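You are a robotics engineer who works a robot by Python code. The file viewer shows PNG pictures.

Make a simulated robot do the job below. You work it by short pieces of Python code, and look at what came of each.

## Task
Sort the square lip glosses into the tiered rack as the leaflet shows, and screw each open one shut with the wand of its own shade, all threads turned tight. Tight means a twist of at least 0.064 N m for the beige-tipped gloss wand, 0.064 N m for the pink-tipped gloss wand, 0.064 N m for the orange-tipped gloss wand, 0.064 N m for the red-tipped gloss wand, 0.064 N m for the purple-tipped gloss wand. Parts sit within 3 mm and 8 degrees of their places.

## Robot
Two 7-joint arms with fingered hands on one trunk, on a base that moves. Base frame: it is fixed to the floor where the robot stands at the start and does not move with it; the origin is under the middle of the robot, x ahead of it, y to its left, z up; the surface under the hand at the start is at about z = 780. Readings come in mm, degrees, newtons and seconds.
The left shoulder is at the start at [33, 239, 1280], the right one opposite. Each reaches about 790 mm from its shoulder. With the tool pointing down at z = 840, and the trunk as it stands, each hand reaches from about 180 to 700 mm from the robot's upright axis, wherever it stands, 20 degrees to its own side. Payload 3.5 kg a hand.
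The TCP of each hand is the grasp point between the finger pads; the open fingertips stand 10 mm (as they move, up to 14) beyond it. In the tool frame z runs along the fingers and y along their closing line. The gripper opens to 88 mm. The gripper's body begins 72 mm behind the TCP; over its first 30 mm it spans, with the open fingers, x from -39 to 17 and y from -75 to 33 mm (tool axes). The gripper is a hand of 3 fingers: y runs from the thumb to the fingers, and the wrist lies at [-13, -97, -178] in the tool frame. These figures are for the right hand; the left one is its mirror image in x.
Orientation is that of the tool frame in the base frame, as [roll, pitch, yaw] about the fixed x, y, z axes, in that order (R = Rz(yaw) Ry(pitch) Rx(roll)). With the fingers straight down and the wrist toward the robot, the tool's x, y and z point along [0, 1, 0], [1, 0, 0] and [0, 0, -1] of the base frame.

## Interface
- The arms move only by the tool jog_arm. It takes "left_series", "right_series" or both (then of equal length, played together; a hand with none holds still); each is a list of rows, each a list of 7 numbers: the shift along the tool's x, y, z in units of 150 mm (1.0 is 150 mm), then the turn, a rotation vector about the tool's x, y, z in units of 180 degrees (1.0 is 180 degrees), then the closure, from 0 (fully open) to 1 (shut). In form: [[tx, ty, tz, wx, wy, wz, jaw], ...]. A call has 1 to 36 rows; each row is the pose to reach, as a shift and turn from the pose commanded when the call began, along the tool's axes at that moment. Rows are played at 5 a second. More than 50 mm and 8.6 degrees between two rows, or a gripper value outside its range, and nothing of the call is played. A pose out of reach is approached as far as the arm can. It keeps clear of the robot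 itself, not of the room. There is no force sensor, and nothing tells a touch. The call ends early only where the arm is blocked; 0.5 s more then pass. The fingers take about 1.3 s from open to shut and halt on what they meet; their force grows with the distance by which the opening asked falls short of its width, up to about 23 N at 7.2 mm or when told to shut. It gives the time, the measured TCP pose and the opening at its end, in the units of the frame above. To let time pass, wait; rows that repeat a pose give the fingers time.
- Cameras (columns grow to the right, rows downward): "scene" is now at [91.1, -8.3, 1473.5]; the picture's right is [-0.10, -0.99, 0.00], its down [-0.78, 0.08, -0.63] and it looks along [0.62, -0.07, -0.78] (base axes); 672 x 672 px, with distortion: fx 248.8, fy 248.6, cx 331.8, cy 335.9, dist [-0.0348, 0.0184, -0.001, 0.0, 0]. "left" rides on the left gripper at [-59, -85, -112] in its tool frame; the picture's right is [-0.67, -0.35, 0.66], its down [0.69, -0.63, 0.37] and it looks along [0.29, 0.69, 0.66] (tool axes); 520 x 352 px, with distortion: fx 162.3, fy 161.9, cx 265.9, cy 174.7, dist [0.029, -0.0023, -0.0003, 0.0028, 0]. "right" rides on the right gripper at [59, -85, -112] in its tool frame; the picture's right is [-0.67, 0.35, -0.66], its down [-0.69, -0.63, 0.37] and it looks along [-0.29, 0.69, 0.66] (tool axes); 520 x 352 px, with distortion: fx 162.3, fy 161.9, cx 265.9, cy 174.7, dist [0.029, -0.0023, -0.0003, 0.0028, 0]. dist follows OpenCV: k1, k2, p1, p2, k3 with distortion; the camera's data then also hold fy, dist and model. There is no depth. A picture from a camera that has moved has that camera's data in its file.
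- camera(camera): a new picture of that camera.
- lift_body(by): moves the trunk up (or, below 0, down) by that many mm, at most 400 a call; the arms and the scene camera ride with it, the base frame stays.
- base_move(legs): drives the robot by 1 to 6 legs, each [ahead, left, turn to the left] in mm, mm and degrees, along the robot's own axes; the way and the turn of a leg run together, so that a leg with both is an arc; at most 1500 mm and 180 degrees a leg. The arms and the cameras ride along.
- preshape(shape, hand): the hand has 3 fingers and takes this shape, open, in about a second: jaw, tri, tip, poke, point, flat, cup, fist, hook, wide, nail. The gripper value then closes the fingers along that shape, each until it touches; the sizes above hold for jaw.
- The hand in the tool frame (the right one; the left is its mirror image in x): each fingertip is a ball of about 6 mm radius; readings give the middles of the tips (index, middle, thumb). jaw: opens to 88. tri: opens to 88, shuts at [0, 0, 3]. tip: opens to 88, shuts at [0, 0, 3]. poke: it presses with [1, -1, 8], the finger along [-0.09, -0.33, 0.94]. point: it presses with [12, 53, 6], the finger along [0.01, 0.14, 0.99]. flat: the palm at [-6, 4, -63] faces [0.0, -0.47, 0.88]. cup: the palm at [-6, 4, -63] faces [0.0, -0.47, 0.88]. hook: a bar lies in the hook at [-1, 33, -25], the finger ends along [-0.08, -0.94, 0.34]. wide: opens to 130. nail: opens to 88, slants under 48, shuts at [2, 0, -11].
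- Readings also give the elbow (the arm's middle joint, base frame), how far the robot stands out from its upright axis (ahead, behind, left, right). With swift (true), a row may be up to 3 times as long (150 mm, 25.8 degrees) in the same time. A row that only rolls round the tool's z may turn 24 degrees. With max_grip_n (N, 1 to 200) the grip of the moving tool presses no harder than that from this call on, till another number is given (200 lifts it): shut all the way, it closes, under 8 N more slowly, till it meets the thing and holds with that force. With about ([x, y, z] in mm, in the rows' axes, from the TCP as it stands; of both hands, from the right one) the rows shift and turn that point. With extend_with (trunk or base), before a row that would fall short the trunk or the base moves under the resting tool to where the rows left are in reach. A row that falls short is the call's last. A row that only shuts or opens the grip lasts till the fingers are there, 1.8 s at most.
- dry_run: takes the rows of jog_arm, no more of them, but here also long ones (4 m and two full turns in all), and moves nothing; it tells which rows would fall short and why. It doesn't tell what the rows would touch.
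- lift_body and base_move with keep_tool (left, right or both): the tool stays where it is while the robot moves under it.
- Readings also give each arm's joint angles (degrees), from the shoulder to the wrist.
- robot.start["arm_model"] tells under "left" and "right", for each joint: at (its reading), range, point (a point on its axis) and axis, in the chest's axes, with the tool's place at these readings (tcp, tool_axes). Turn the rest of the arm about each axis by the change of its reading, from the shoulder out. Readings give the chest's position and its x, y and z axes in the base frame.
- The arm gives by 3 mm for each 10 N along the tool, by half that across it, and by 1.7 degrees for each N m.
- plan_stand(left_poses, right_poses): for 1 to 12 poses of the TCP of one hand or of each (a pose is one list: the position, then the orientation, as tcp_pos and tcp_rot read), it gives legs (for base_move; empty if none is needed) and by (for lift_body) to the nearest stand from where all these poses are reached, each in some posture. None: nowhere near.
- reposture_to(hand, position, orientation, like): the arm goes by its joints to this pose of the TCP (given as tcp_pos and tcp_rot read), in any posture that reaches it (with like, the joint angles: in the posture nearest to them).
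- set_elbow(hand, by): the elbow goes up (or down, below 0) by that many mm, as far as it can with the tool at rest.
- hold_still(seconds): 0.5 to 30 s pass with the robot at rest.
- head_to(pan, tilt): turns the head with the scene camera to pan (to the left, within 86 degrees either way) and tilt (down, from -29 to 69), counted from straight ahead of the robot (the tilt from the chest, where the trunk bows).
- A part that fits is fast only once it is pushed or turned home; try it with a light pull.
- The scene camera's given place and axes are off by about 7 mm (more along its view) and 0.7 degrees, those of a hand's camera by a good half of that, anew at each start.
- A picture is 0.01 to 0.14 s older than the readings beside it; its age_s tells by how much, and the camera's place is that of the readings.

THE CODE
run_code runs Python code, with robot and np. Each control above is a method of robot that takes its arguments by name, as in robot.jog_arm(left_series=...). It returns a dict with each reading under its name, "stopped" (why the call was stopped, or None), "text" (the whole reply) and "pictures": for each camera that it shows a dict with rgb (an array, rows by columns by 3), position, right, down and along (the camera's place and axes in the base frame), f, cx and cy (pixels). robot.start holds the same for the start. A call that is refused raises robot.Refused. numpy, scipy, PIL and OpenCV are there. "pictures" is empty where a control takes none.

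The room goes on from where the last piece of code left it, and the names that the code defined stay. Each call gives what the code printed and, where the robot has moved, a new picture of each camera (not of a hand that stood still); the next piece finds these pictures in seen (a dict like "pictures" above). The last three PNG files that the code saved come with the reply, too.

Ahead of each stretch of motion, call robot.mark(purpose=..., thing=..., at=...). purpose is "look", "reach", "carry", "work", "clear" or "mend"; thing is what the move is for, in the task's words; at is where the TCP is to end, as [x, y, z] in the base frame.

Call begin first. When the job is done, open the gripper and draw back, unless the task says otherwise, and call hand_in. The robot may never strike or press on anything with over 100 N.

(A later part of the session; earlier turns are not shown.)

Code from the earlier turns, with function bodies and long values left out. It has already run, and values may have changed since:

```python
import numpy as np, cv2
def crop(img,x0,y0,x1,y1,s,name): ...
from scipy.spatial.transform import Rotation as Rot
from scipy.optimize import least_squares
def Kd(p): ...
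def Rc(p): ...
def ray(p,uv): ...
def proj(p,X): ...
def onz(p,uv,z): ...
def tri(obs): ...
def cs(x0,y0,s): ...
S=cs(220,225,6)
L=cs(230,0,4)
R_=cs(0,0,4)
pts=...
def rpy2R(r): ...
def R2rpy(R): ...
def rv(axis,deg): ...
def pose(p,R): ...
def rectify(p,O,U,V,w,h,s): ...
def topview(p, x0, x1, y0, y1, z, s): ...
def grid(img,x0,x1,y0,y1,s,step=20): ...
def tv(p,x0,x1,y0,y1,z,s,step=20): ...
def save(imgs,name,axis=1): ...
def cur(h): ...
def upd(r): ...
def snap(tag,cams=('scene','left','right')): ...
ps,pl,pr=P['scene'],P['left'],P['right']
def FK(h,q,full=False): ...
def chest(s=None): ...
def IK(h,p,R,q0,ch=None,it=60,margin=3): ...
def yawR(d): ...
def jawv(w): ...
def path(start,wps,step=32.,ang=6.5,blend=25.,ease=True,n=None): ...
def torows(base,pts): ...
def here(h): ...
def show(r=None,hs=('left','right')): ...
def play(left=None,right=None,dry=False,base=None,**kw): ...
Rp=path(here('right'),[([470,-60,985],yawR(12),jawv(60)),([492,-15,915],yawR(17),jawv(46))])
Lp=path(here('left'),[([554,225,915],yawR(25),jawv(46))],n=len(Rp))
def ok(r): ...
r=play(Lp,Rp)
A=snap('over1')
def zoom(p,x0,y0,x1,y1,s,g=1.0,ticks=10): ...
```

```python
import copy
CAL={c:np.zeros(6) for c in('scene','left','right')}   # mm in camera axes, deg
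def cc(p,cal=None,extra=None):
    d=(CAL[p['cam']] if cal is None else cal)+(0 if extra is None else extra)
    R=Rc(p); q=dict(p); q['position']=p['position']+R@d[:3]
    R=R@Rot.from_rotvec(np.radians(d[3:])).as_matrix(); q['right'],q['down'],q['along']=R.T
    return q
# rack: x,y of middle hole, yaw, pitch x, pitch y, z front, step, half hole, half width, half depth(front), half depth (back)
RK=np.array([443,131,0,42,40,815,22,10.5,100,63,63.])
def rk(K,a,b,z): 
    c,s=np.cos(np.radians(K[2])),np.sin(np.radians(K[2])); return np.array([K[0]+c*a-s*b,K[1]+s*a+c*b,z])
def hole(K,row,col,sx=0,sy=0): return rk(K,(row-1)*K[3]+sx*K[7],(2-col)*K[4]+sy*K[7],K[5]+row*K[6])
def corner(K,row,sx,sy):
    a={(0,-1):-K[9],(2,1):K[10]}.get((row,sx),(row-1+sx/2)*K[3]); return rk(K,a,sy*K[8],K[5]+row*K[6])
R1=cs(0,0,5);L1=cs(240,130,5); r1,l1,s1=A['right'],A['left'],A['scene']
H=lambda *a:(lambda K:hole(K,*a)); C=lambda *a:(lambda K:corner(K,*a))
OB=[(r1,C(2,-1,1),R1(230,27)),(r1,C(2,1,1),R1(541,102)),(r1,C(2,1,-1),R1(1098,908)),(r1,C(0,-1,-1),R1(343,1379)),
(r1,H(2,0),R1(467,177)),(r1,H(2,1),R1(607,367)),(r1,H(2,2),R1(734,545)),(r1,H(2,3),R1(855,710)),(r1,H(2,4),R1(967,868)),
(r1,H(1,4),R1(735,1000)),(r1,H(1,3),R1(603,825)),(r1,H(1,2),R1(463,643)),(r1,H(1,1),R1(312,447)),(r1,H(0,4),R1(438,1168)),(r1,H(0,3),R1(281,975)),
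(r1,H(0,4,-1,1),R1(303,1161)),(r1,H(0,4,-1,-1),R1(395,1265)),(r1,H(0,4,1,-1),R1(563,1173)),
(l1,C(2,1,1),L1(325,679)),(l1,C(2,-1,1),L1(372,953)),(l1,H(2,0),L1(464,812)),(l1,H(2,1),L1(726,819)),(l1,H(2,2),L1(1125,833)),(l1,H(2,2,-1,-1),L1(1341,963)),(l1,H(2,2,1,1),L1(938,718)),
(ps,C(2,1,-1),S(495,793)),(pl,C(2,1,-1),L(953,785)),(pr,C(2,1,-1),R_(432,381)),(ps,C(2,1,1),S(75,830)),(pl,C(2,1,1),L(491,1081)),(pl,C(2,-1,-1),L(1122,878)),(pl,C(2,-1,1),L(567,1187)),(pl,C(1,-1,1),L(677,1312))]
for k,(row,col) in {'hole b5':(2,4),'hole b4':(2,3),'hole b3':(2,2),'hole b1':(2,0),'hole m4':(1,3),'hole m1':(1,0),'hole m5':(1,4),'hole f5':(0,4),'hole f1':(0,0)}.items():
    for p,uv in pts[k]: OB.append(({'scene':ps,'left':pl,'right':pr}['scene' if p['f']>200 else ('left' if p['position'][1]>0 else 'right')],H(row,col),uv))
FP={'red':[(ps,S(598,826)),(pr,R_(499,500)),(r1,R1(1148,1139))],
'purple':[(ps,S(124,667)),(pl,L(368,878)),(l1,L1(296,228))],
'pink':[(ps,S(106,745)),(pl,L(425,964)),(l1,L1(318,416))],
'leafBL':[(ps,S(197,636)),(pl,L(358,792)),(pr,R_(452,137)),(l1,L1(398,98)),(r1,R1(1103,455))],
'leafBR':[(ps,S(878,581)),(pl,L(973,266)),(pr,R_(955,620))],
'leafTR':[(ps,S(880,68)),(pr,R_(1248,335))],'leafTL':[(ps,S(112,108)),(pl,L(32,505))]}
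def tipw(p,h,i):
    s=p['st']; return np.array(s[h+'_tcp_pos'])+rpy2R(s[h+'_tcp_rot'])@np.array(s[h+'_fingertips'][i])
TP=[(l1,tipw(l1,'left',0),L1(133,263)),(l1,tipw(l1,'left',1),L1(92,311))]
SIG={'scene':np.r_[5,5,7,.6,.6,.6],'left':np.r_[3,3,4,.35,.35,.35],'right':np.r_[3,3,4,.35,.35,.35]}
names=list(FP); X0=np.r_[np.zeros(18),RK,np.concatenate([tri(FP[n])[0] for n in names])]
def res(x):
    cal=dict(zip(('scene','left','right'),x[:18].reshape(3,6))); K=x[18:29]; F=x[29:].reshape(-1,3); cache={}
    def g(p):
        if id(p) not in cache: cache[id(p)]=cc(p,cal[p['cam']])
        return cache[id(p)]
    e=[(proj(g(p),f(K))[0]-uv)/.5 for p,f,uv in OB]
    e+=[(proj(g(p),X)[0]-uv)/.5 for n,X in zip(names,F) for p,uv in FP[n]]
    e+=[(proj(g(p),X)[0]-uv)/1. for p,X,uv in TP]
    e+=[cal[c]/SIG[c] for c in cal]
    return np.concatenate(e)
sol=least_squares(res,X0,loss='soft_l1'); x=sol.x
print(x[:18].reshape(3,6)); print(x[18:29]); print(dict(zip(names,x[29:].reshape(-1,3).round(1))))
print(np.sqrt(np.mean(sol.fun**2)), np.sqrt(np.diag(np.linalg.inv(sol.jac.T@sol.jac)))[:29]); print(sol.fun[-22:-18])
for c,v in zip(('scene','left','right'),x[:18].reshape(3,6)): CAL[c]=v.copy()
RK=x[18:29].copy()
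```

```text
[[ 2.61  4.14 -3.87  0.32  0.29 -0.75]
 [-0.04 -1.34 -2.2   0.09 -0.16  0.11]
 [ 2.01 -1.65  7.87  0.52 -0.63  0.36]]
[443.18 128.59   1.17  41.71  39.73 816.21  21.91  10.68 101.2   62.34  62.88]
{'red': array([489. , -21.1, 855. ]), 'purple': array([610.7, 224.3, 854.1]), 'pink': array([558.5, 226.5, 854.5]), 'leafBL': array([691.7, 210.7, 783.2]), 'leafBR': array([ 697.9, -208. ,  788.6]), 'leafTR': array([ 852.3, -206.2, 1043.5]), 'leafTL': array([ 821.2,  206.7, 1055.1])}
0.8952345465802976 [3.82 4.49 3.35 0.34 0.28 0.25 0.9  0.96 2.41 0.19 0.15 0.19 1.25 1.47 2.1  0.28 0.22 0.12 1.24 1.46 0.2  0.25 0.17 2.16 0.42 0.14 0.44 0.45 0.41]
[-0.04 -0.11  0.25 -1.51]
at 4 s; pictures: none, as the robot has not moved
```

```python
from scipy.ndimage import map_coordinates, gaussian_filter
from scipy.sparse import lil_matrix
def fproj(p,X):
    X=np.asarray(X,float).reshape(-1,3); R=np.array([p['right'],p['down'],p['along']]).T
    c=(X-p['position'])@R; x=c[:,0]/c[:,2]; y=c[:,1]/c[:,2]; k1,k2,p1,p2,_=p['dist']; r2=x*x+y*y; g=1+k1*r2+k2*r2*r2
    return np.c_[p['f']*(x*g+2*p1*x*y+p2*(r2+2*x*x))+p['cx'],p['fy']*(y*g+p1*(r2+2*y*y)+2*p2*x*y)+p['cy']]
def infront(p,X): 
    c=(np.asarray(X,float).reshape(-1,3)-p['position'])@Rc(p); return (c[:,2]>10)&(np.hypot(c[:,0],c[:,1])<2.1*c[:,2])
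CH=1.2
def rack_segs(K,cam=None):
    S_=[]
    for row in range(3):
        for sy in(-1,1): S_.append((corner(K,row,-1,sy),corner(K,row,1,sy),'side'))
        S_.append((corner(K,row,-1,-1),corner(K,row,-1,1),'front'))
    S_.append((corner(K,2,1,-1),corner(K,2,1,1),'back'))
    for row in range(3):
        for col in range(5):
            for ax,sg in((0,1),(0,-1),(1,1),(1,-1)):
                for outer in(0,1):
                    f=(K[7]+CH*outer)/K[7]; dz=np.array([0,0,-CH*(1-outer)])
                    a,b=((sg*f,-f),(sg*f,f)) if ax==0 else((-f,sg*f),(f,sg*f))
                    S_.append((hole(K,row,col,*a)+dz,hole(K,row,col,*b)+dz,('h',row,col,ax,sg,outer)))
    return S_
def occl_boxes(cam,X,boxes):
    hid=np.zeros(len(X),bool); d=cam-X; d=np.where(np.abs(d)<1e-9,1e-9,d)
    for c,R,hs in boxes:
        o=(X-c)@R; v=d@R; v=np.where(np.abs(v)<1e-9,1e-9,v); t1=(-hs-o)/v; t2=(hs-o)/v
        tn=np.minimum(t1,t2).max(1); tf=np.maximum(t1,t2).min(1); hid|=(tn<tf)&(tf>0.012)&(tn>0.004)&(tn<1)
    return hid
def rack_boxes(K):
    B=[]
    for row in range(3):
        a=corner(K,row,-1,-1);b=corner(K,row,1,1);c=(a+b)/2;top=c[2];c[2]=(top+780)/2
        hs=np.abs(rv([0,0,1],K[2]).T@(b-a))/2;hs[2]=(top-780)/2;B.append((c,rv([0,0,1],K[2]),hs))
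    return B
def edge_find(p,q,X,Tn,rng=2.0,minc=6):
    """p picture, q corrected cam, X points, Tn 3D tangents -> uv,n,ok"""
    if 'f32' not in p: p['f32']=gaussian_filter(p['rgb'].astype(np.float32),(0.6,0.6,0))
    im=p['f32']; uv=fproj(q,X); t=fproj(q,X+Tn*0.5)-uv; t/=np.linalg.norm(t,axis=1,keepdims=True)+1e-9; n=np.c_[-t[:,1],t[:,0]]
    s=np.arange(-rng-.5,rng+.51,.25); g=0
    for o in(-1,0,1):
        Q=uv[:,None]+n[:,None]*s[None,:,None]+o*t[:,None]
        g=g+np.stack([map_coordinates(im[...,c],[Q[...,1],Q[...,0]],order=3 if 0 else 1,mode='nearest') for c in range(3)],-1)/3
    d=np.linalg.norm(g[:,4:]-g[:,:-4],axis=-1)/np.sqrt(3); sm=s[2:-2]; i=d.argmax(1); okk=(i>0)&(i<len(sm)-1)&(d.max(1)>minc)
    w=np.clip(d-0.6*d.max(1,keepdims=True),0,None)*(np.abs(sm[None]-sm[i][:,None])<=1.26); off=(w*sm).sum(1)/(w.sum(1)+1e-9)
    Hh,Ww=im.shape[:2]; okk&=(uv[:,0]>4)&(uv[:,0]<Ww-5)&(uv[:,1]>4)&(uv[:,1]<Hh-5)&infront(q,X)
    return uv+n*off[:,None],n,okk
def handmask(p):
    m=np.zeros(p['rgb'].shape[:2],np.uint8)
    if p['cam']!='scene':
        poly=np.array([[0,140],[60,160],[110,178],[175,140],[225,137],[280,172],[278,205],[305,225],[315,275],[280,268],[200,240],[160,280],[145,352],[0,352]])
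        if p['cam']=='right': poly=np.c_[531-poly[:,0],poly[:,1]]
        cv2.fillPoly(m,[poly],1)
    else:
        hsv=cv2.cvtColor(p['rgb'],cv2.COLOR_RGB2HSV); m=((hsv[...,0]>40)&(hsv[...,0]<95)&(hsv[...,1]>22)).astype(np.uint8); m=cv2.morphologyEx(m,cv2.MORPH_OPEN,np.ones((3,3))); m=cv2.dilate(m,np.ones((15,15)))
    return m>0
def masked(p,uv):
    if 'mask' not in p: p['mask']=handmask(p)
    m=p['mask']; return m[np.clip(uv[:,1].round().astype(int),0,m.shape[0]-1),np.clip(uv[:,0].round().astype(int),0,m.shape[1]-1)]
def pcam(p): return cc(p,extra=p.get('dx'))
def rack_obs(p,rng=2.0):
    q=pcam(p); SG=rack_segs(RK); idx=[];tt=[]
    for i,(a,b,k) in enumerate(SG):
        if k[0]=='h':
            _,row,col,ax,sg,outer=k; d=rv([0,0,1],RK[2]).T@(q['position']-(a+b)/2)
            if int(d[ax]*sg>d[2])!=outer: continue
            if (row,col) in p.get('filled',()): continue
        Lp_=np.linalg.norm(np.diff(fproj(q,[a,b]),axis=0)); n=int(np.clip(Lp_/6,1,4 if k[0]=='h' else (14 if k!='side' else 4)))
        for t in (np.arange(n)+1)/(n+1): idx.append(i);tt.append(t)
    idx=np.array(idx);tt=np.array(tt); Aa=np.array([s[0] for s in SG]);Bb=np.array([s[1] for s in SG])
    X=Aa[idx]+(Bb-Aa)[idx]*tt[:,None]; Tn=(Bb-Aa)[idx];Tn/=np.linalg.norm(Tn,axis=1,keepdims=True)
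    uv,n,okk=edge_find(p,q,X,Tn,rng); okk&=~masked(p,uv)&~occl_boxes(q['position'],X+[0,0,1.5],rack_boxes(RK)+p.get('boxes',[]))
    return idx[okk],tt[okk],uv[okk],n[okk]
# leaflet plane: x = a + b*(y) + c*(z-900)
LF=np.array([760,0.,0.55])
def onleaf(q,uv,LF):
    v=ray(q,uv); n=np.array([1,-LF[1],-LF[2]]); d=LF[0]-LF[2]*900
    return q['position']+v*((d-n@q['position'])/(v@n))[:,None]
def leaf_pts(LF):
    return np.array([[LF[0]+LF[1]*y+LF[2]*(z-900),y,z] for y in np.arange(-180,190,36) for z in np.arange(810,1040,30)])
def match_pair(a,b,X,onp,win=7,rng=4):
    """a: sharp source, b: target; returns uv in a, uv in b, weight 2x2"""
    qa,qb=pcam(a),pcam(b); out=[]
    ga=cv2.cvtColor(a['rgb'],cv2.COLOR_RGB2GRAY).astype(np.float32); gb=cv2.cvtColor(b['rgb'],cv2.COLOR_RGB2GRAY).astype(np.float32)
    ua,ub=fproj(qa,X),fproj(qb,X); good=infront(qa,X)&infront(qb,X)&~masked(a,ua)&~masked(b,ub)
    for u0,u1 in zip(ua[good],ub[good]):
        u1=u1.round(); m=win+rng
        if not(m<u1[0]<gb.shape[1]-m-1 and m<u1[1]<gb.shape[0]-m-1): continue
        s=np.arange(-(win+2)*3,(win+2)*3+1)/3; G=np.stack(np.meshgrid(s,s),-1).reshape(-1,2)+u1
        Xp=onp(qb,G); U=fproj(qa,Xp)
        if U.min()<1 or U[:,0].max()>ga.shape[1]-2 or U[:,1].max()>ga.shape[0]-2 or masked(a,U).any() or masked(b,G).any(): continue
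        T=map_coordinates(ga,[U[:,1],U[:,0]],order=1).reshape(len(s),-1); T=gaussian_filter(T,3*0.9)[6:-6:3,6:-6:3].astype(np.float32)
        W=gaussian_filter(gb[int(u1[1])-m:int(u1[1])+m+1,int(u1[0])-m:int(u1[0])+m+1],0.7)
        M=cv2.matchTemplate(W,T,cv2.TM_CCOEFF_NORMED); j,i=np.unravel_index(M.argmax(),M.shape)
        if M.max()<0.88 or min(i,j)==0 or max(i,j)==2*rng or T.std()<6: continue
        gx=(M[j,i+1]-M[j,i-1])/2;gy=(M[j+1,i]-M[j-1,i])/2
        Hs=-np.array([[M[j,i+1]-2*M[j,i]+M[j,i-1],(M[j+1,i+1]-M[j+1,i-1]-M[j-1,i+1]+M[j-1,i-1])/4],[0,M[j+1,i]-2*M[j,i]+M[j-1,i]]]);Hs[1,0]=Hs[0,1]
        if np.linalg.eigvalsh(Hs)[0]<0.04: continue
        d=np.linalg.solve(Hs,[gx,gy]); out.append((U[len(U)//2],u1+[i-rng,j-rng]+d))
    return (np.array([o[0] for o in out]),np.array([o[1] for o in out])) if out else None
def nray(p,uv):
    K,d=Kd(p); xy=cv2.undistortPointsIter(np.array(uv,float).reshape(-1,1,2),K,d,None,None,(3,50,1e-9)).reshape(-1,2); return np.c_[xy,np.ones(len(xy))]
LF=np.array([691.7+0.52*(900-783),-0.02,0.53])
for n in('leafBL','leafBR','leafTR'): pass
LF=np.linalg.lstsq(np.array([[1,210.7,-116.8],[1,-208,-111.4],[1,-206,143.5]]),[691.7,697.9,852.3],rcond=None)[0]; print(LF)
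PICS=[ps,pl,pr,l1,r1]; PAIRS=[(pl,ps),(pr,ps),(l1,pl),(l1,ps),(r1,ps),(pl,pr),(pl,r1)]
def BA(PICS,PAIRS,rng=2.0,verbose=True,extra=None):
    global RK,LF
    RO=[rack_obs(p,rng) for p in PICS]
    MP=[(a,b,match_pair(a,b,leaf_pts(LF),lambda q,uv:onleaf(q,uv,LF))) for a,b in PAIRS]; MP=[(a,b,nray(a,m[0]),m[1]) for a,b,m in MP if m is not None]
    allp=list({id(p):p for p in PICS+[x for m in MP for x in m[:2]]+[t[0] for t in TP]}.values()); ix={id(p):i for i,p in enumerate(allp)}
    x0=np.r_[np.concatenate([CAL[c] for c in('scene','left','right')]),RK,LF,np.concatenate([p.get('dx',np.zeros(6)) for p in allp])]
    def res(x,parts=False):
        cal=dict(zip(('scene','left','right'),x[:18].reshape(3,6))); K=x[18:29]; lf=x[29:32]; dx=x[32:].reshape(-1,6)
        Q=[cc(p,cal[p['cam']],d) for p,d in zip(allp,dx)]; SG=rack_segs(K); Aa=np.array([s[0] for s in SG]);Bb=np.array([s[1] for s in SG]); e=[]
        for p,(idx,tt,uv,n) in zip(PICS,RO): e.append(((fproj(Q[ix[id(p)]],Aa[idx]+(Bb-Aa)[idx]*tt[:,None])-uv)*n).sum(1)/.5)
        n=np.array([1,-lf[1],-lf[2]]); d=lf[0]-lf[2]*900
        for a,b,na,ub in MP:
            qa=Q[ix[id(a)]]; v=na@np.array([qa['right'],qa['down'],qa['along']]); X=qa['position']+v*((d-n@qa['position'])/(v@n))[:,None]
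            e.append((fproj(Q[ix[id(b)]],X)-ub).ravel()/.3)
        e.append(np.concatenate([(fproj(Q[ix[id(p)]],X)[0]-uv)/.8 for p,X,uv in TP]))
        e.append(np.concatenate([cal[c]/SIG[c] for c in cal])); e.append(np.concatenate([d/p.get('sig',np.r_[.3,.3,.3,.07,.07,.07]) for p,d in zip(allp,dx)]))
        return e if parts else np.concatenate(e)
    sol=least_squares(res,x0,loss='soft_l1',x_scale='jac',max_nfev=15); x=sol.x
    for c,v in zip(('scene','left','right'),x[:18].reshape(3,6)): CAL[c]=v.copy()
    RK=x[18:29].copy();LF=x[29:32].copy()
    for p,d in zip(allp,x[32:].reshape(-1,6)): p['dx']=d.copy()
    if verbose:
        print(x[:18].reshape(3,6)); print('RK',RK,'LF',LF); print([(len(e),round(float(np.sqrt(np.mean(e**2))),2)) for e in res(x,True) if len(e)])
        print('sd',np.sqrt(np.diag(np.linalg.inv(sol.jac.T@sol.jac)))[:29])
RK[7]=9.8
import time;t=time.time();BA(PICS,PAIRS,2.5);BA(PICS,PAIRS,1.5);print(time.time()-t)
def overlay(p,segs,box,s,g=1.0,col=(0,255,0),im=None):
    x0,y0,x1,y1=box; im=zoom(p,x0,y0,x1,y1,s,g,ticks=20 if s<8 else 10) if im is None else im; q=pcam(p)
    for sg in segs:
        X=np.linspace(sg[0],sg[1],6)
        if not infront(q,X).all(): continue
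        u=(fproj(q,X)-[x0,y0]+.5)*s-.5; cv2.polylines(im,[(u*16).astype(np.int32)],False,col,1,cv2.LINE_AA,4)
    return im
save(overlay(r1,rack_segs(RK),(0,0,300,290),4),'a.png'); save(overlay(l1,rack_segs(RK),(280,230,520,352),5),'b.png')
save([zoom(r1,230,150,330,270,7,0.6),zoom(pr,210,130,320,290,5,0.6)],'c.png')
```

```text
[763.93  -0.01   0.61]
[[ 3.05  5.91 -5.03  0.36  0.28 -0.48]
 [-1.03 -1.71  0.37 -0.04  0.09  0.08]
 [ 0.49  0.27  9.15  0.82 -0.45  0.48]]
RK [444.03 129.52   1.14  42.3   40.02 813.96  21.98   9.97 102.79  62.43  63.59] LF [761.99  -0.02   0.58]
[(110, 0.44), (179, 1.25), (79, 0.64), (74, 1.81), (216, 0.92), (132, 0.36), (100, 0.46), (26, 0.26), (14, 0.53), (64, 0.48), (98, 0.34), (54, 0.39), (4, 0.66), (18, 1.01), (30, 0.52)]
sd [2.06 2.54 1.99 0.2  0.16 0.16 0.8  0.83 1.87 0.16 0.16 0.16 1.16 1.09 1.73 0.17 0.13 0.13 1.05 1.16 0.17 0.13 0.11 1.62 0.17 0.04 0.29 0.21 0.19]
[[ 2.58  5.78 -5.58  0.32  0.33 -0.43]
 [-1.15 -1.86  0.47 -0.06  0.14  0.14]
 [ 0.49  0.29  9.01  0.74 -0.48  0.51]]
RK [443.9  129.71   1.12  42.45  40.09 813.75  21.86  10.01 102.89  62.63  63.68] LF [762.42  -0.02   0.58]
[(119, 0.4), (186, 0.79), (81, 0.57), (70, 0.66), (210, 0.62), (138, 0.34), (104, 0.42), (26, 0.23), (18, 0.39), (64, 0.5), (104, 0.34), (54, 0.35), (4, 0.63), (18, 1.0), (30, 0.53)]
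sd [2.04 2.47 2.   0.2  0.16 0.16 0.79 0.84 1.9  0.15 0.16 0.16 1.17 1.1  1.75 0.17 0.13 0.13 1.08 1.16 0.17 0.13 0.11 1.65 0.17 0.04 0.29 0.2  0.19]
4.6675379276275635
at 4 s; pictures: a.png, b.png, c.png
```

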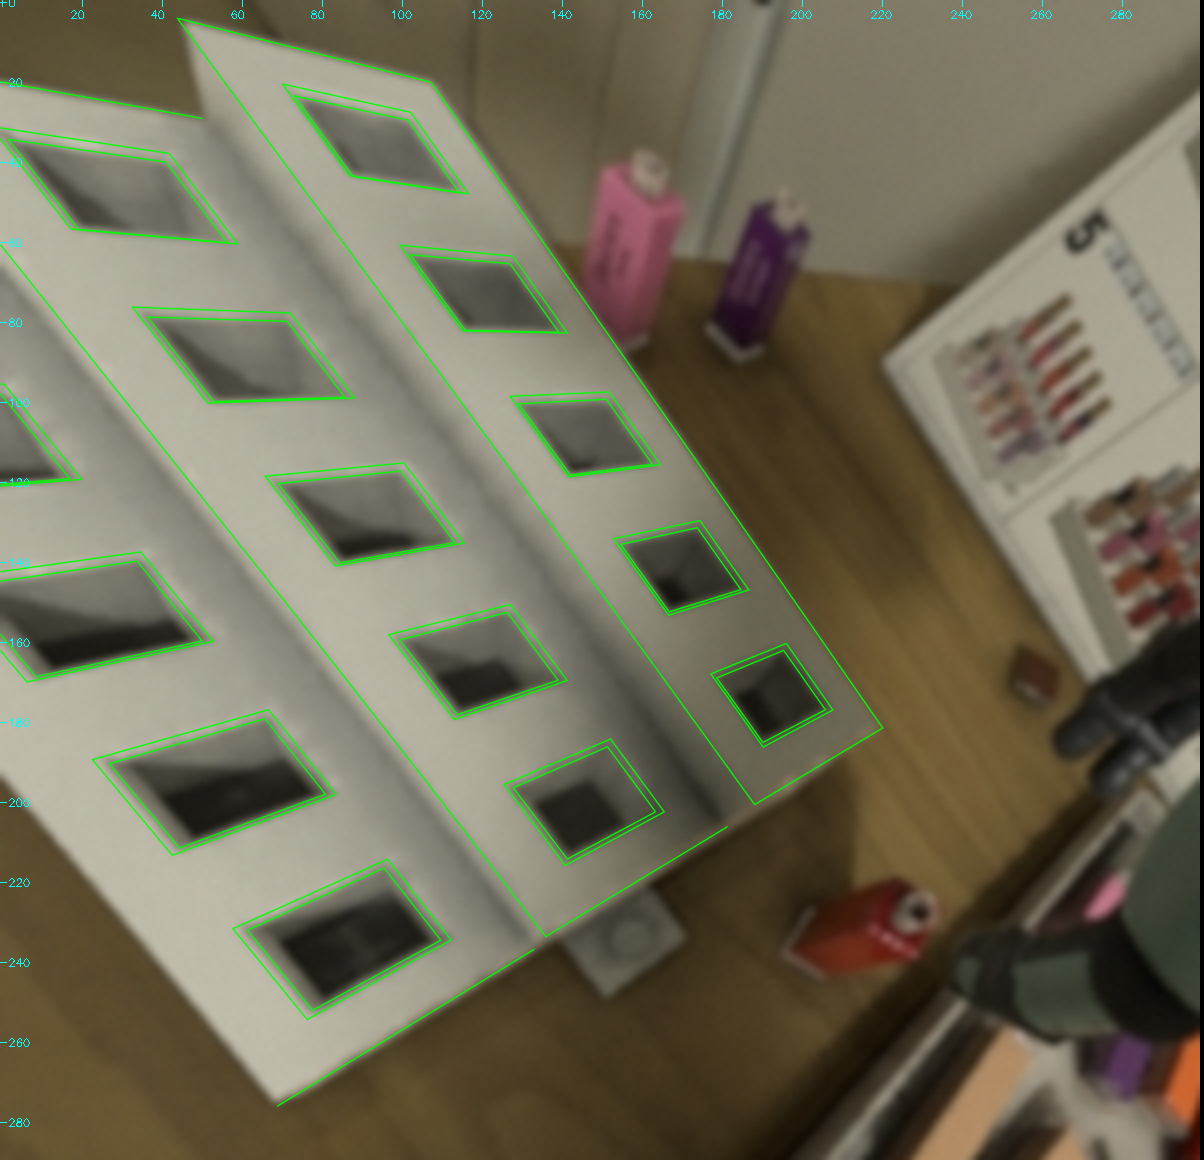

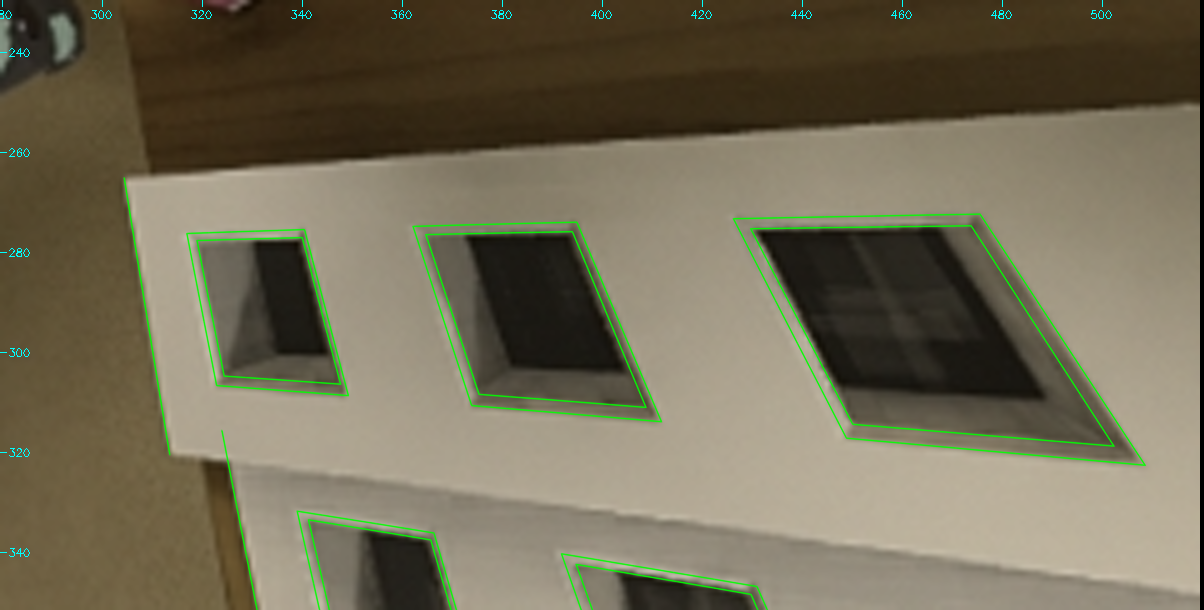

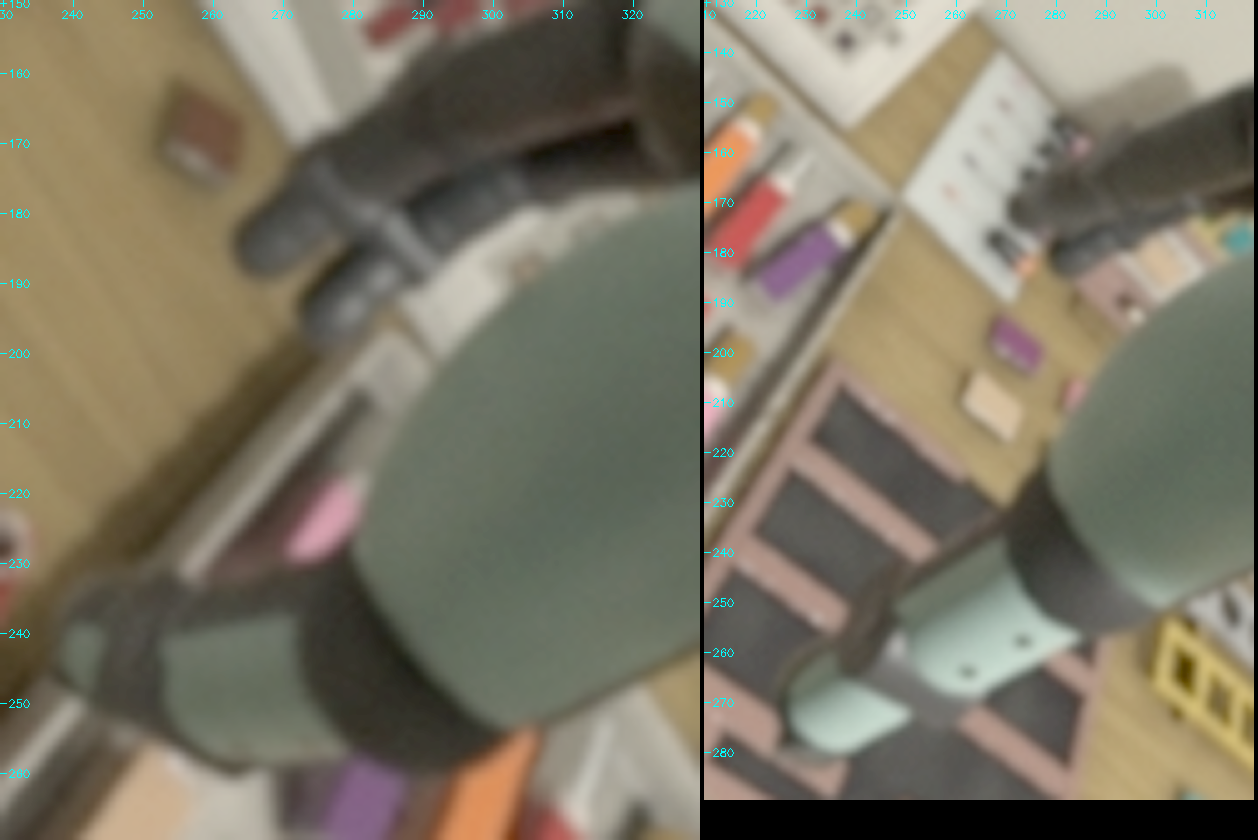

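```python
TP+=[(r1,tipw(r1,'right',0),np.array([268.3,183.7])),(r1,tipw(r1,'right',1),np.array([277.8,193.8]))]
BA(PICS,PAIRS,1.5)
for n in('red','pink','purple'): print(n,*tri([(pcam(p),uv) for p,uv in FP[n]]))
def box_segs(c,R,w,z0,z1):
    h=w/2; cs_=[(h,h),(-h,h),(-h,-h),(h,-h)]; S_=[]
    for i in range(4):
        a,b=cs_[i],cs_[(i+1)%4]
        S_+=[(c+R@[*a,z0],c+R@[*b,z0]),(c+R@[*a,z1],c+R@[*b,z1]),(c+R@[*a,z0],c+R@[*a,z1])]
    return S_
def circ(c,R,r,z,n=12):
    t=np.linspace(0,2*np.pi,n+1); Q=[c+R@[r*np.cos(a),r*np.sin(a),z] for a in t]; return list(zip(Q,Q[1:]))
BW,BH,NH=18.,62.,72.
def obottle(c,R): return box_segs(np.array(c,float),R,BW,0,BH)+circ(np.array(c,float),R,5,NH)
BT={'pink':[559,227,780,25],'purple':[611,225,780,18],'red':[489,-21,780,17]}
def bs(n): b=BT[n]; return obottle(b[:3],rv([0,0,1],b[3]))
save([overlay(l1,bs('pink')+bs('purple'),(285,160,345,240),10,.8),zoom(l1,285,160,345,240,10,.8)],'a.png')
save([overlay(r1,bs('pink')+bs('purple'),(140,30,210,100),9,.8),zoom(r1,140,30,210,100,9,.8)],'b.png')
save([overlay(r1,bs('red'),(185,205,245,255),10,.7),zoom(r1,185,205,245,255,10,.7)],'c.png')
```

```text
[[ 2.53  5.72 -5.37  0.31  0.32 -0.44]
 [-1.22 -1.74  0.82 -0.06  0.15  0.12]
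 [ 0.4   0.11  9.26  0.74 -0.5   0.49]]
RK [444.04 129.9    1.13  42.45  40.1  813.49  21.87  10.01 102.82  62.66  63.68] LF [762.8   -0.02   0.58]
[(119, 0.4), (187, 0.8), (82, 0.57), (70, 0.64), (207, 0.57), (140, 0.35), (106, 0.42), (26, 0.22), (18, 0.4), (64, 0.47), (104, 0.33), (52, 0.35), (8, 0.73), (18, 1.0), (30, 0.53)]
sd [1.94 2.42 1.56 0.19 0.15 0.15 0.76 0.72 1.2  0.14 0.16 0.15 0.64 0.86 1.37 0.17 0.12 0.12 0.95 0.62 0.17 0.13 0.11 1.24 0.16 0.04 0.29 0.19 0.19]
red [489.48 -21.05 851.67] [array([-0.1, -0.4]), array([-0.2,  0.3]), array([-0.4,  0.2])]
pink [559.52 227.52 852.77] [array([-0.1, -0. ]), array([-0.2, -0.2]), array([0.3, 0.5])]
purple [611.2  224.93 853.01] [array([-0.1, -0.1]), array([-0. , -0.1]), array([0.2, 0.4])]
at 4 s; pictures: a.png, b.png, c.png
```

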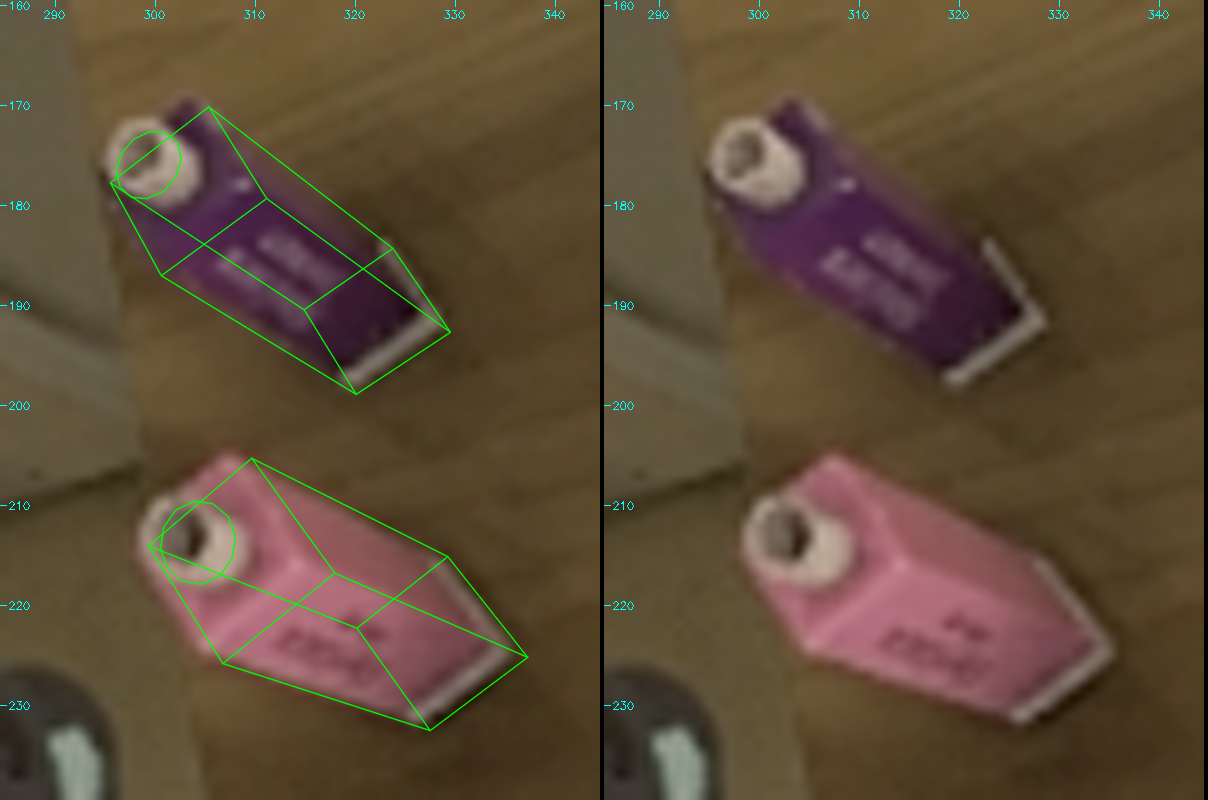

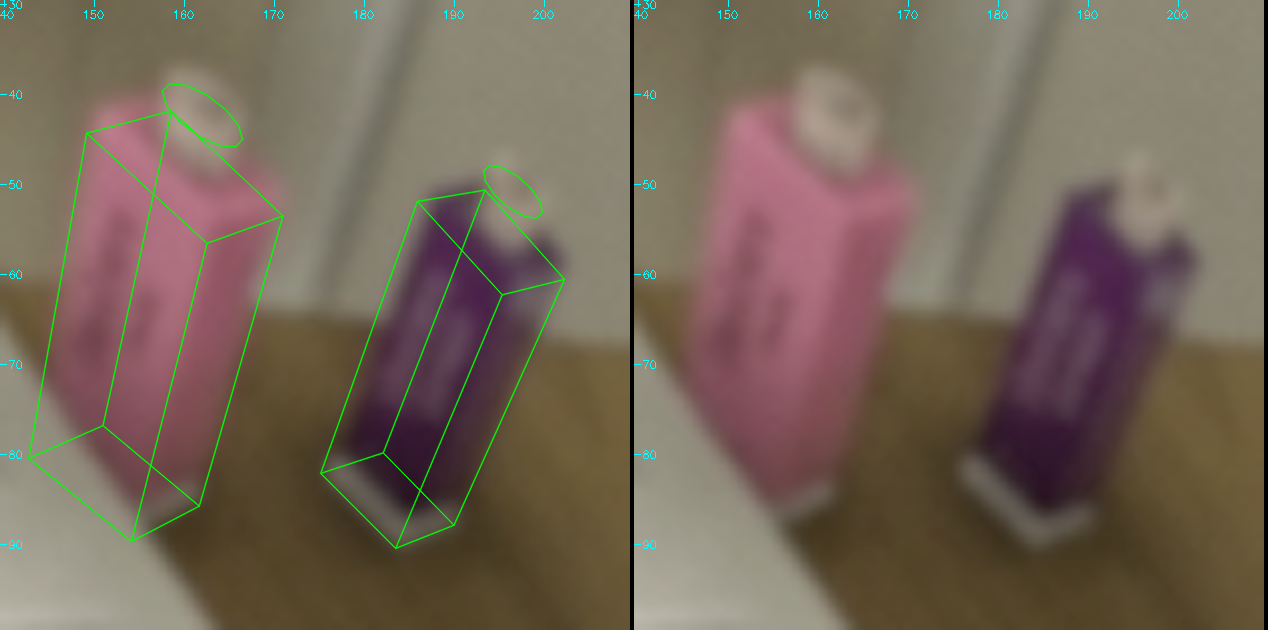

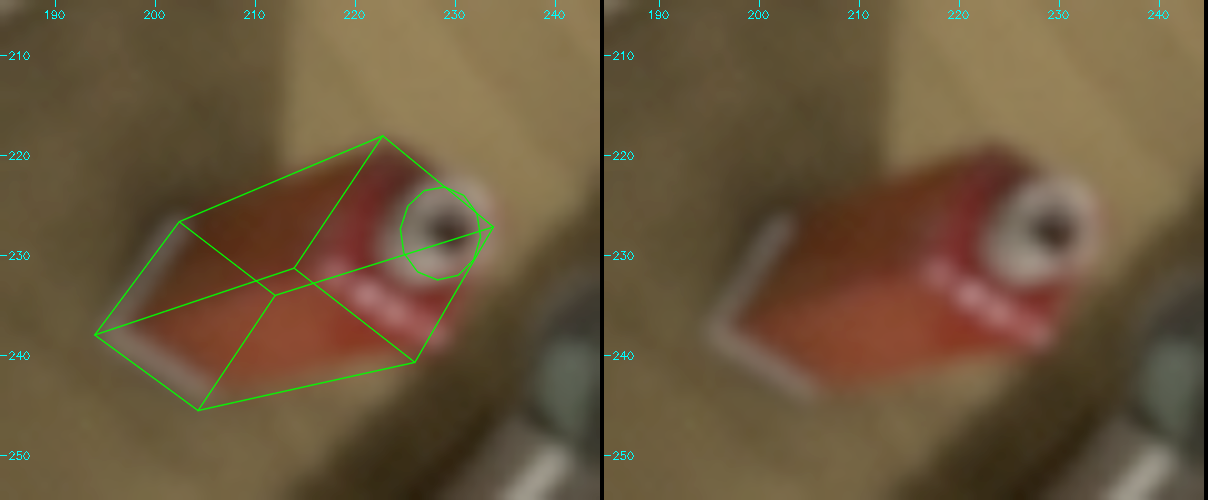

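```python
from scipy.spatial import ConvexHull
def vbox(w,z0,z1): return np.array([[a*w/2,b*w/2,z] for z in(z0,z1) for a in(-1,1) for b in(-1,1)],float)
def vcyl(r,z0,z1,n=16,r1=None): return np.array([[rr*np.cos(t),rr*np.sin(t),z] for z,rr in((z0,r),(z1,r if r1 is None else r1)) for t in np.arange(n)*2*np.pi/n])
def hull2(q,V):
    u=fproj(q,V); h=ConvexHull(u); return u,h
def sil_obs(p,parts,rng,excl=None,step=2.0,minc=5,use=None):
    q=pcam(p); HU=[hull2(q,V) for V in parts]; O=[]
    for k,(V,(u,h)) in enumerate(zip(parts,HU)):
        if use is not None and k not in use: continue
        vs=h.vertices; I=[];J=[];T=[]
        for i,j in zip(vs,np.roll(vs,-1)):
            l=np.linalg.norm(u[i]-u[j]); n=int(max(1,(l-2)/step)) if l>.6 else 0
            m=min(1.5/l,.5) if l>0 else .5
            for t in (np.linspace(m,1-m,n) if n>1 else [.5]*n): I.append(i);J.append(j);T.append(t)
        if not I: continue
        I,J,T=map(np.array,(I,J,T)); X=V[I]+(V[J]-V[I])*T[:,None]; Tn=V[J]-V[I];Tn/=np.linalg.norm(Tn,axis=1,keepdims=True)
        uv,n,okk=edge_find(p,q,X,Tn,rng,minc); u0=fproj(q,X)
        for k2,(_,h2) in enumerate(HU):
            if k2!=k: okk&=(u0@h2.equations[:,:2].T+h2.equations[:,2]).max(1)>0.7
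        okk&=~occl_boxes(q['position'],X,rack_boxes(RK)+p.get('boxes',[]))
        if excl is not None: okk&=~excl(p,u0)
        O.append((k,I[okk],J[okk],T[okk],uv[okk],n[okk]))
    return O
def silfit(pics,model,x0,sig,rngs=(2.5,1.5,1.2),excl=masked,pts=(),verbose=True,use=None,minc=5):
    x0=np.array(x0,float); x=x0.copy(); sig=np.array(sig,float); Q=[pcam(p) for p in pics]
    for rng in rngs:
        OBS=[sil_obs(p,model(x),rng,excl,use=use,minc=minc) for p in pics]
        def res(x):
            M=model(x); e=[(x-x0)/sig]
            for q,O in zip(Q,OBS):
                for k,I,J,T,uv,n in O:
                    V=M[k]; e.append(((fproj(q,V[I]+(V[J]-V[I])*T[:,None])-uv)*n).sum(1)/.5)
            for p,f,uv,s in pts: e.append((fproj(pcam(p),f(x))[0]-uv)/s)
            return np.concatenate(e)
        sol=least_squares(res,x,loss='cauchy',x_scale='jac'); x=sol.x
    if verbose: print(x,'sd',np.sqrt(np.diag(np.linalg.inv(sol.jac.T@sol.jac))),'n',[sum(len(o[1]) for o in O) for O in OBS],'rms',round(float(np.sqrt(np.mean(sol.fun**2))),2))
    return x
def hsegs(p,parts):
    q=pcam(p); S_=[]
    for V in parts:
        if not infront(q,V).all(): continue
        u,h=hull2(q,V); vs=h.vertices; S_+=[(V[i],V[j]) for i,j in zip(vs,np.roll(vs,-1))]
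    return S_
def view(p,parts,s=None,m=10,g=.8,both=True,size=480):
    q=pcam(p); u=fproj(q,np.concatenate(parts)); Hh,Ww=p['rgb'].shape[:2]
    x0,y0=np.clip(u.min(0)-m,0,[Ww-10,Hh-10]).astype(int); x1,y1=np.clip(u.max(0)+m,10,[Ww,Hh]).astype(int); s=s or max(2,int(size/max(x1-x0,y1-y0)))
    a=overlay(p,hsegs(p,parts),(x0,y0,x1,y1),s,g)
    return np.concatenate([a,zoom(p,x0,y0,x1,y1,s,g,0)],0) if both else a
def mopen(c,R,w=None,bh=None,nr=None,nh=None): return [np.array(c)+V@R.T for V in(vbox(w or BW,0,bh or BH),vcyl(nr or NR,bh or BH,nh or NH))]
BW,BH,NR,NH=17.5,65,5.5,73
m1=lambda x:mopen(x[:3],rv([0,0,1],x[3]),*x[4:])
for n,pics in(('pink',[l1,r1,pl,pr]),('purple',[l1,r1,pl,pr]),('red',[r1,pr,pl,ps])):
    x=silfit(pics,m1,BT[n][:2]+[781]+BT[n][3:]+[BW,BH,NR,NH],[5,5,3,10,2,5,1,4]); BT[n]=list(x[:4])
    save([view(p,m1(x),size=330) for p in pics],{'pink':'a','purple':'b','red':'c'}[n]+'.png')
```

```text
[559.85 228.42 779.36  25.13  17.26  65.64   4.79  74.46] sd [0.26 0.37 0.87 1.71 0.18 0.74 0.31 0.82] n [36, 45, 17, 23] rms 0.38
[613.3  226.68 784.99  19.66  16.87  58.51   5.53  66.89] sd [0.48 0.51 0.74 2.41 0.26 0.85 0.74 1.39] n [25, 34, 9, 29] rms 0.49
[489.81 -20.73 786.19  18.24  16.14  58.48   5.45  68.79] sd [0.19 0.17 0.99 1.68 0.23 1.39 0.94 2.17] n [21, 23, 16, 9] rms 0.66
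at 4 s; pictures: a.png, b.png, c.png
```

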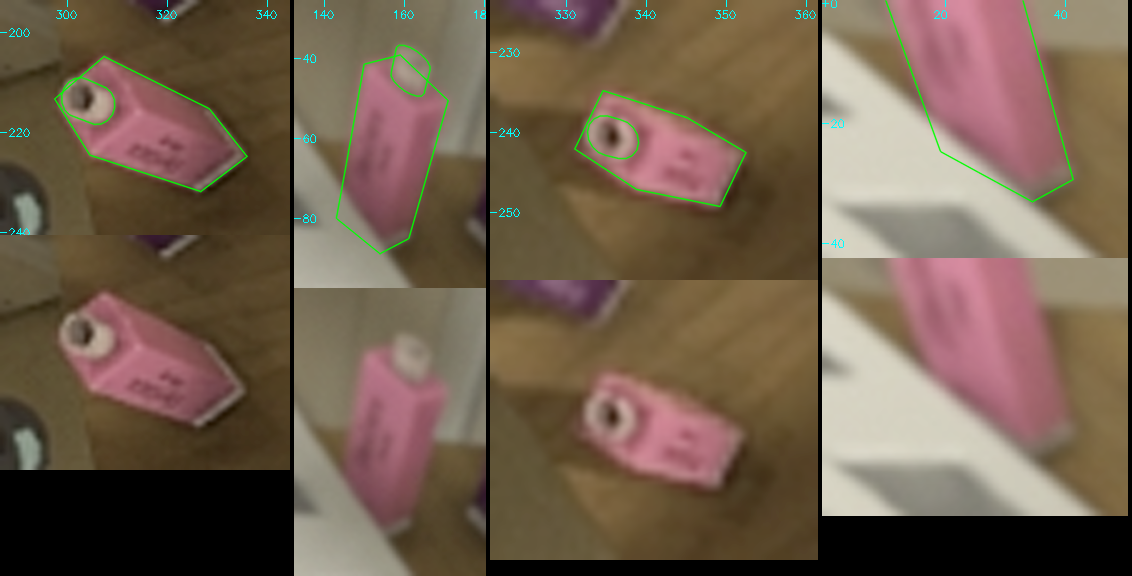

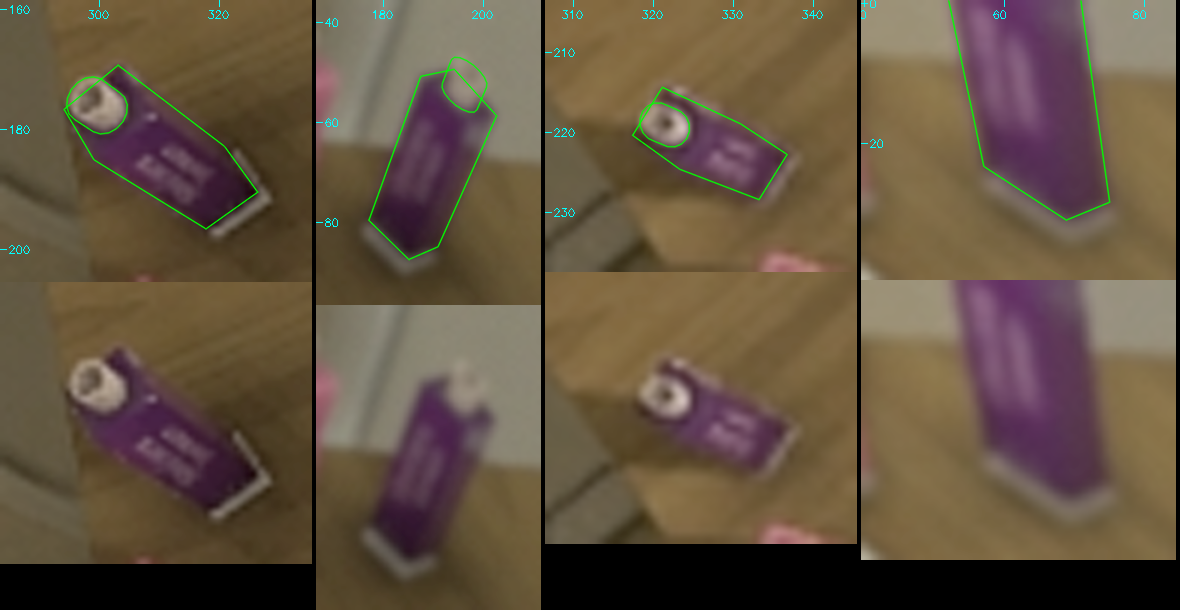

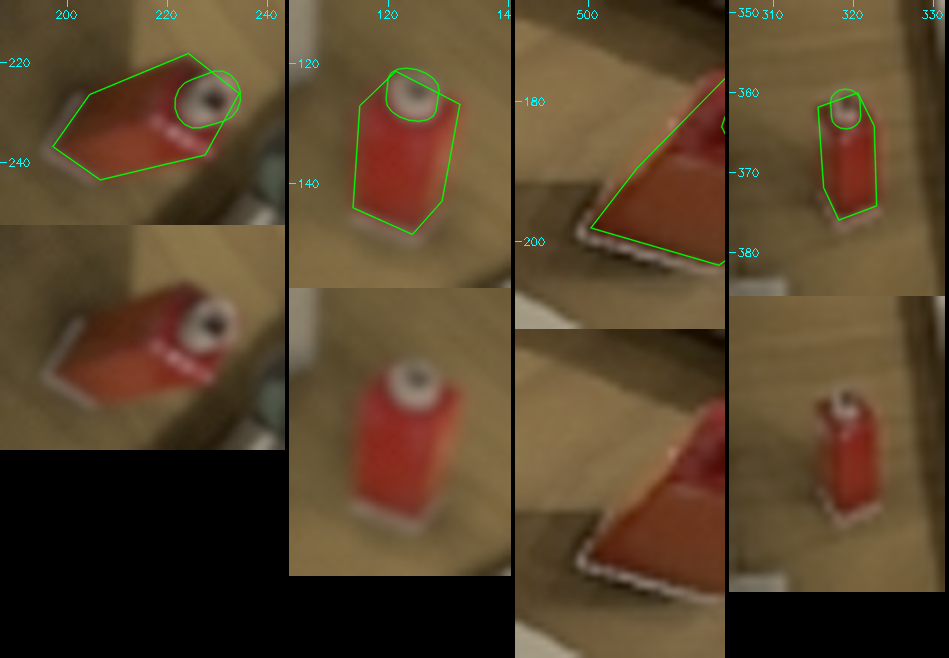

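```python
print('l b2 floor corner',*tri([(pcam(l1),L1(712,868)),(pcam(pl),L(637,1060))]))
for p,uv,rc in((l1,L1(712,868),(2,1)),(l1,L1(1246,898),(2,2)),(l1,L1(474,852),(2,0)),(r1,R1(483,1110),(0,4)),(r1,R1(345,1180),(0,4)),(r1,R1(737,972),(1,4)),(r1,R1(625,822),(1,3))):
    hc=hole(RK,*rc); print(rc,[(d,(onz(pcam(p),[uv],hc[2]-d)[0]-hc)[:2].round(1).tolist()) for d in(18,22,26,30)])
save([tv(pcam(r1),385,470,30,110,RK[5],7),tv(pcam(pl),385,470,110,230,RK[5],7)],'a.png')
```

```text
l b2 floor corner [483.26 172.78 880.03] [array([-6. , -2.9]), array([ 2.5, -0.1])]
(2, 1) [(18, [-8.9, 7.8]), (22, [-9.5, 8.7]), (26, [-10.0, 9.6]), (30, [-10.5, 10.4])]
(2, 2) [(18, [-8.2, -8.8]), (22, [-8.6, -9.1]), (26, [-9.1, -9.4]), (30, [-9.6, -9.8])]
(2, 0) [(18, [-8.5, 6.8]), (22, [-9.1, 8.5]), (26, [-9.6, 10.1]), (30, [-10.1, 11.8])]
(0, 4) [(18, [9.2, 8.9]), (22, [9.5, 9.7]), (26, [9.7, 10.4]), (30, [9.9, 11.1])]
(0, 4) [(18, [-8.8, 7.9]), (22, [-8.9, 8.6]), (26, [-9.0, 9.3]), (30, [-9.1, 10.0])]
(1, 4) [(18, [7.3, 8.2]), (22, [8.3, 9.0]), (26, [9.4, 9.8]), (30, [10.4, 10.7])]
(1, 3) [(18, [7.4, 6.2]), (22, [8.5, 7.7]), (26, [9.5, 9.3]), (30, [10.5, 10.9])]
at 4 s; pictures: a.png
```

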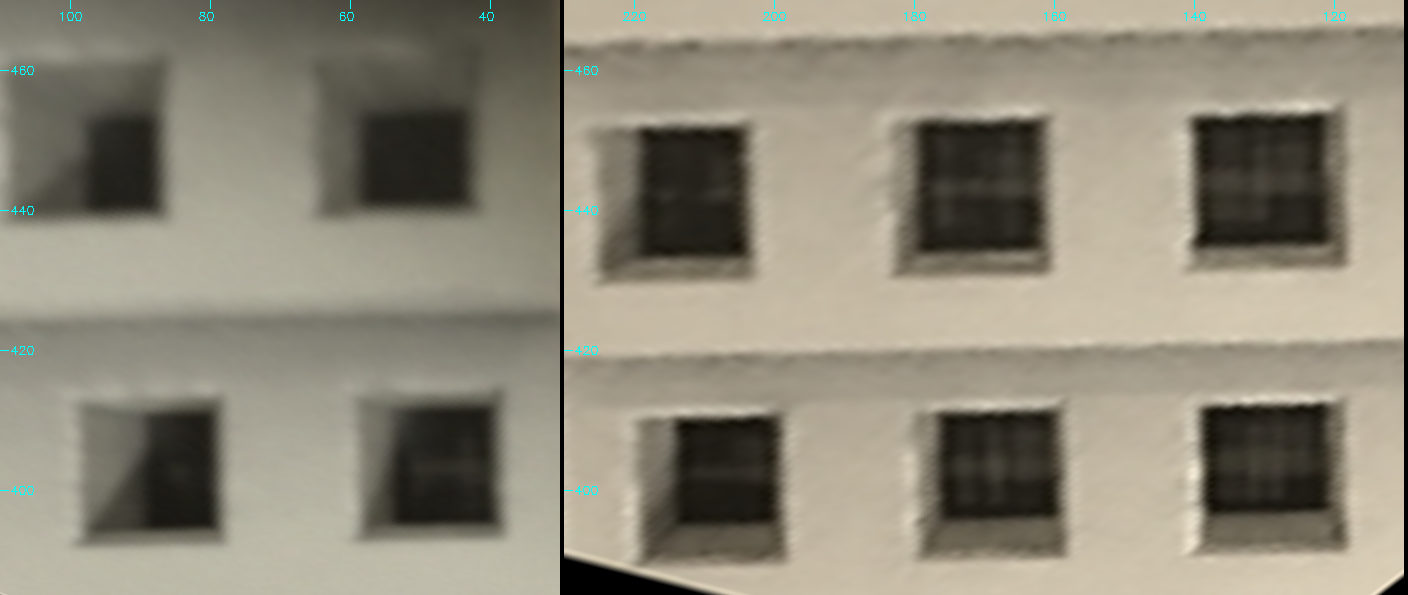

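```python
TZ=779.5
BT={'pink':[559.8,228.2,TZ,25],'purple':[612.0,225.6,TZ,19],'red':[489.5,-21,TZ,18]}
OFF={'left':np.array([1.5,-0.5,0]),'right':np.array([-1.5,-0.5,0])}
def gpose(h,b,z=838.5,dy=0):
    R=yawR(b[3]+dy); return np.array([b[0],b[1],z])-R@OFF[h],R
gl,Rl=gpose('left',BT['pink']); gr,Rr=gpose('right',BT['red'])
Lp=path(here('left'),[(gl+[0,0,35],Rl,jawv(36)),(gl,Rl,jawv(32))],step=20,n=7,blend=10)
Rp=path(here('right'),[(gr+[0,0,35],Rr,jawv(36)),(gr,Rr,jawv(32))],step=20,n=7,blend=10)
robot.mark(purpose='reach',thing='open pink gloss (left hand) and open red gloss (right hand)',at=gl.tolist())
r=play(Lp,Rp); show(); print(gl,gr); A=snap('atgrasp1'); l2,r2=A['left'],A['right']
b=BT['pink'];save(view(l2,mopen(b[:3],rv([0,0,1],b[3])),m=25),'a.png');b=BT['red'];save(view(r2,mopen(b[:3],rv([0,0,1],b[3])),m=25),'b.png')
```

```text
left [560.7, 228.1, 839.0] [180.0, 0.0, 115.2] w 33.5 q [30.0, 15.2, -19.6, 72.0, 18.6, -81.0, 74.9] el [196.2, 294.8, 1030.2]
right [488.8, -21.8, 839.0] [179.8, -0.2, 107.8] w 31.3 q [32.2, 13.0, -44.5, 81.4, 29.5, -72.5, 56.6] el [199.3, -271.3, 1029.6]
t 5.5 chest [-17.7, -0.2, 1275.6] base [-2.4, 0.2, -0.1] stopped None
[560.89 227.05 838.5 ] [489.51 -19.42 838.5 ]
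at 5 s; pictures: scene, right, left, a.png, b.png
```

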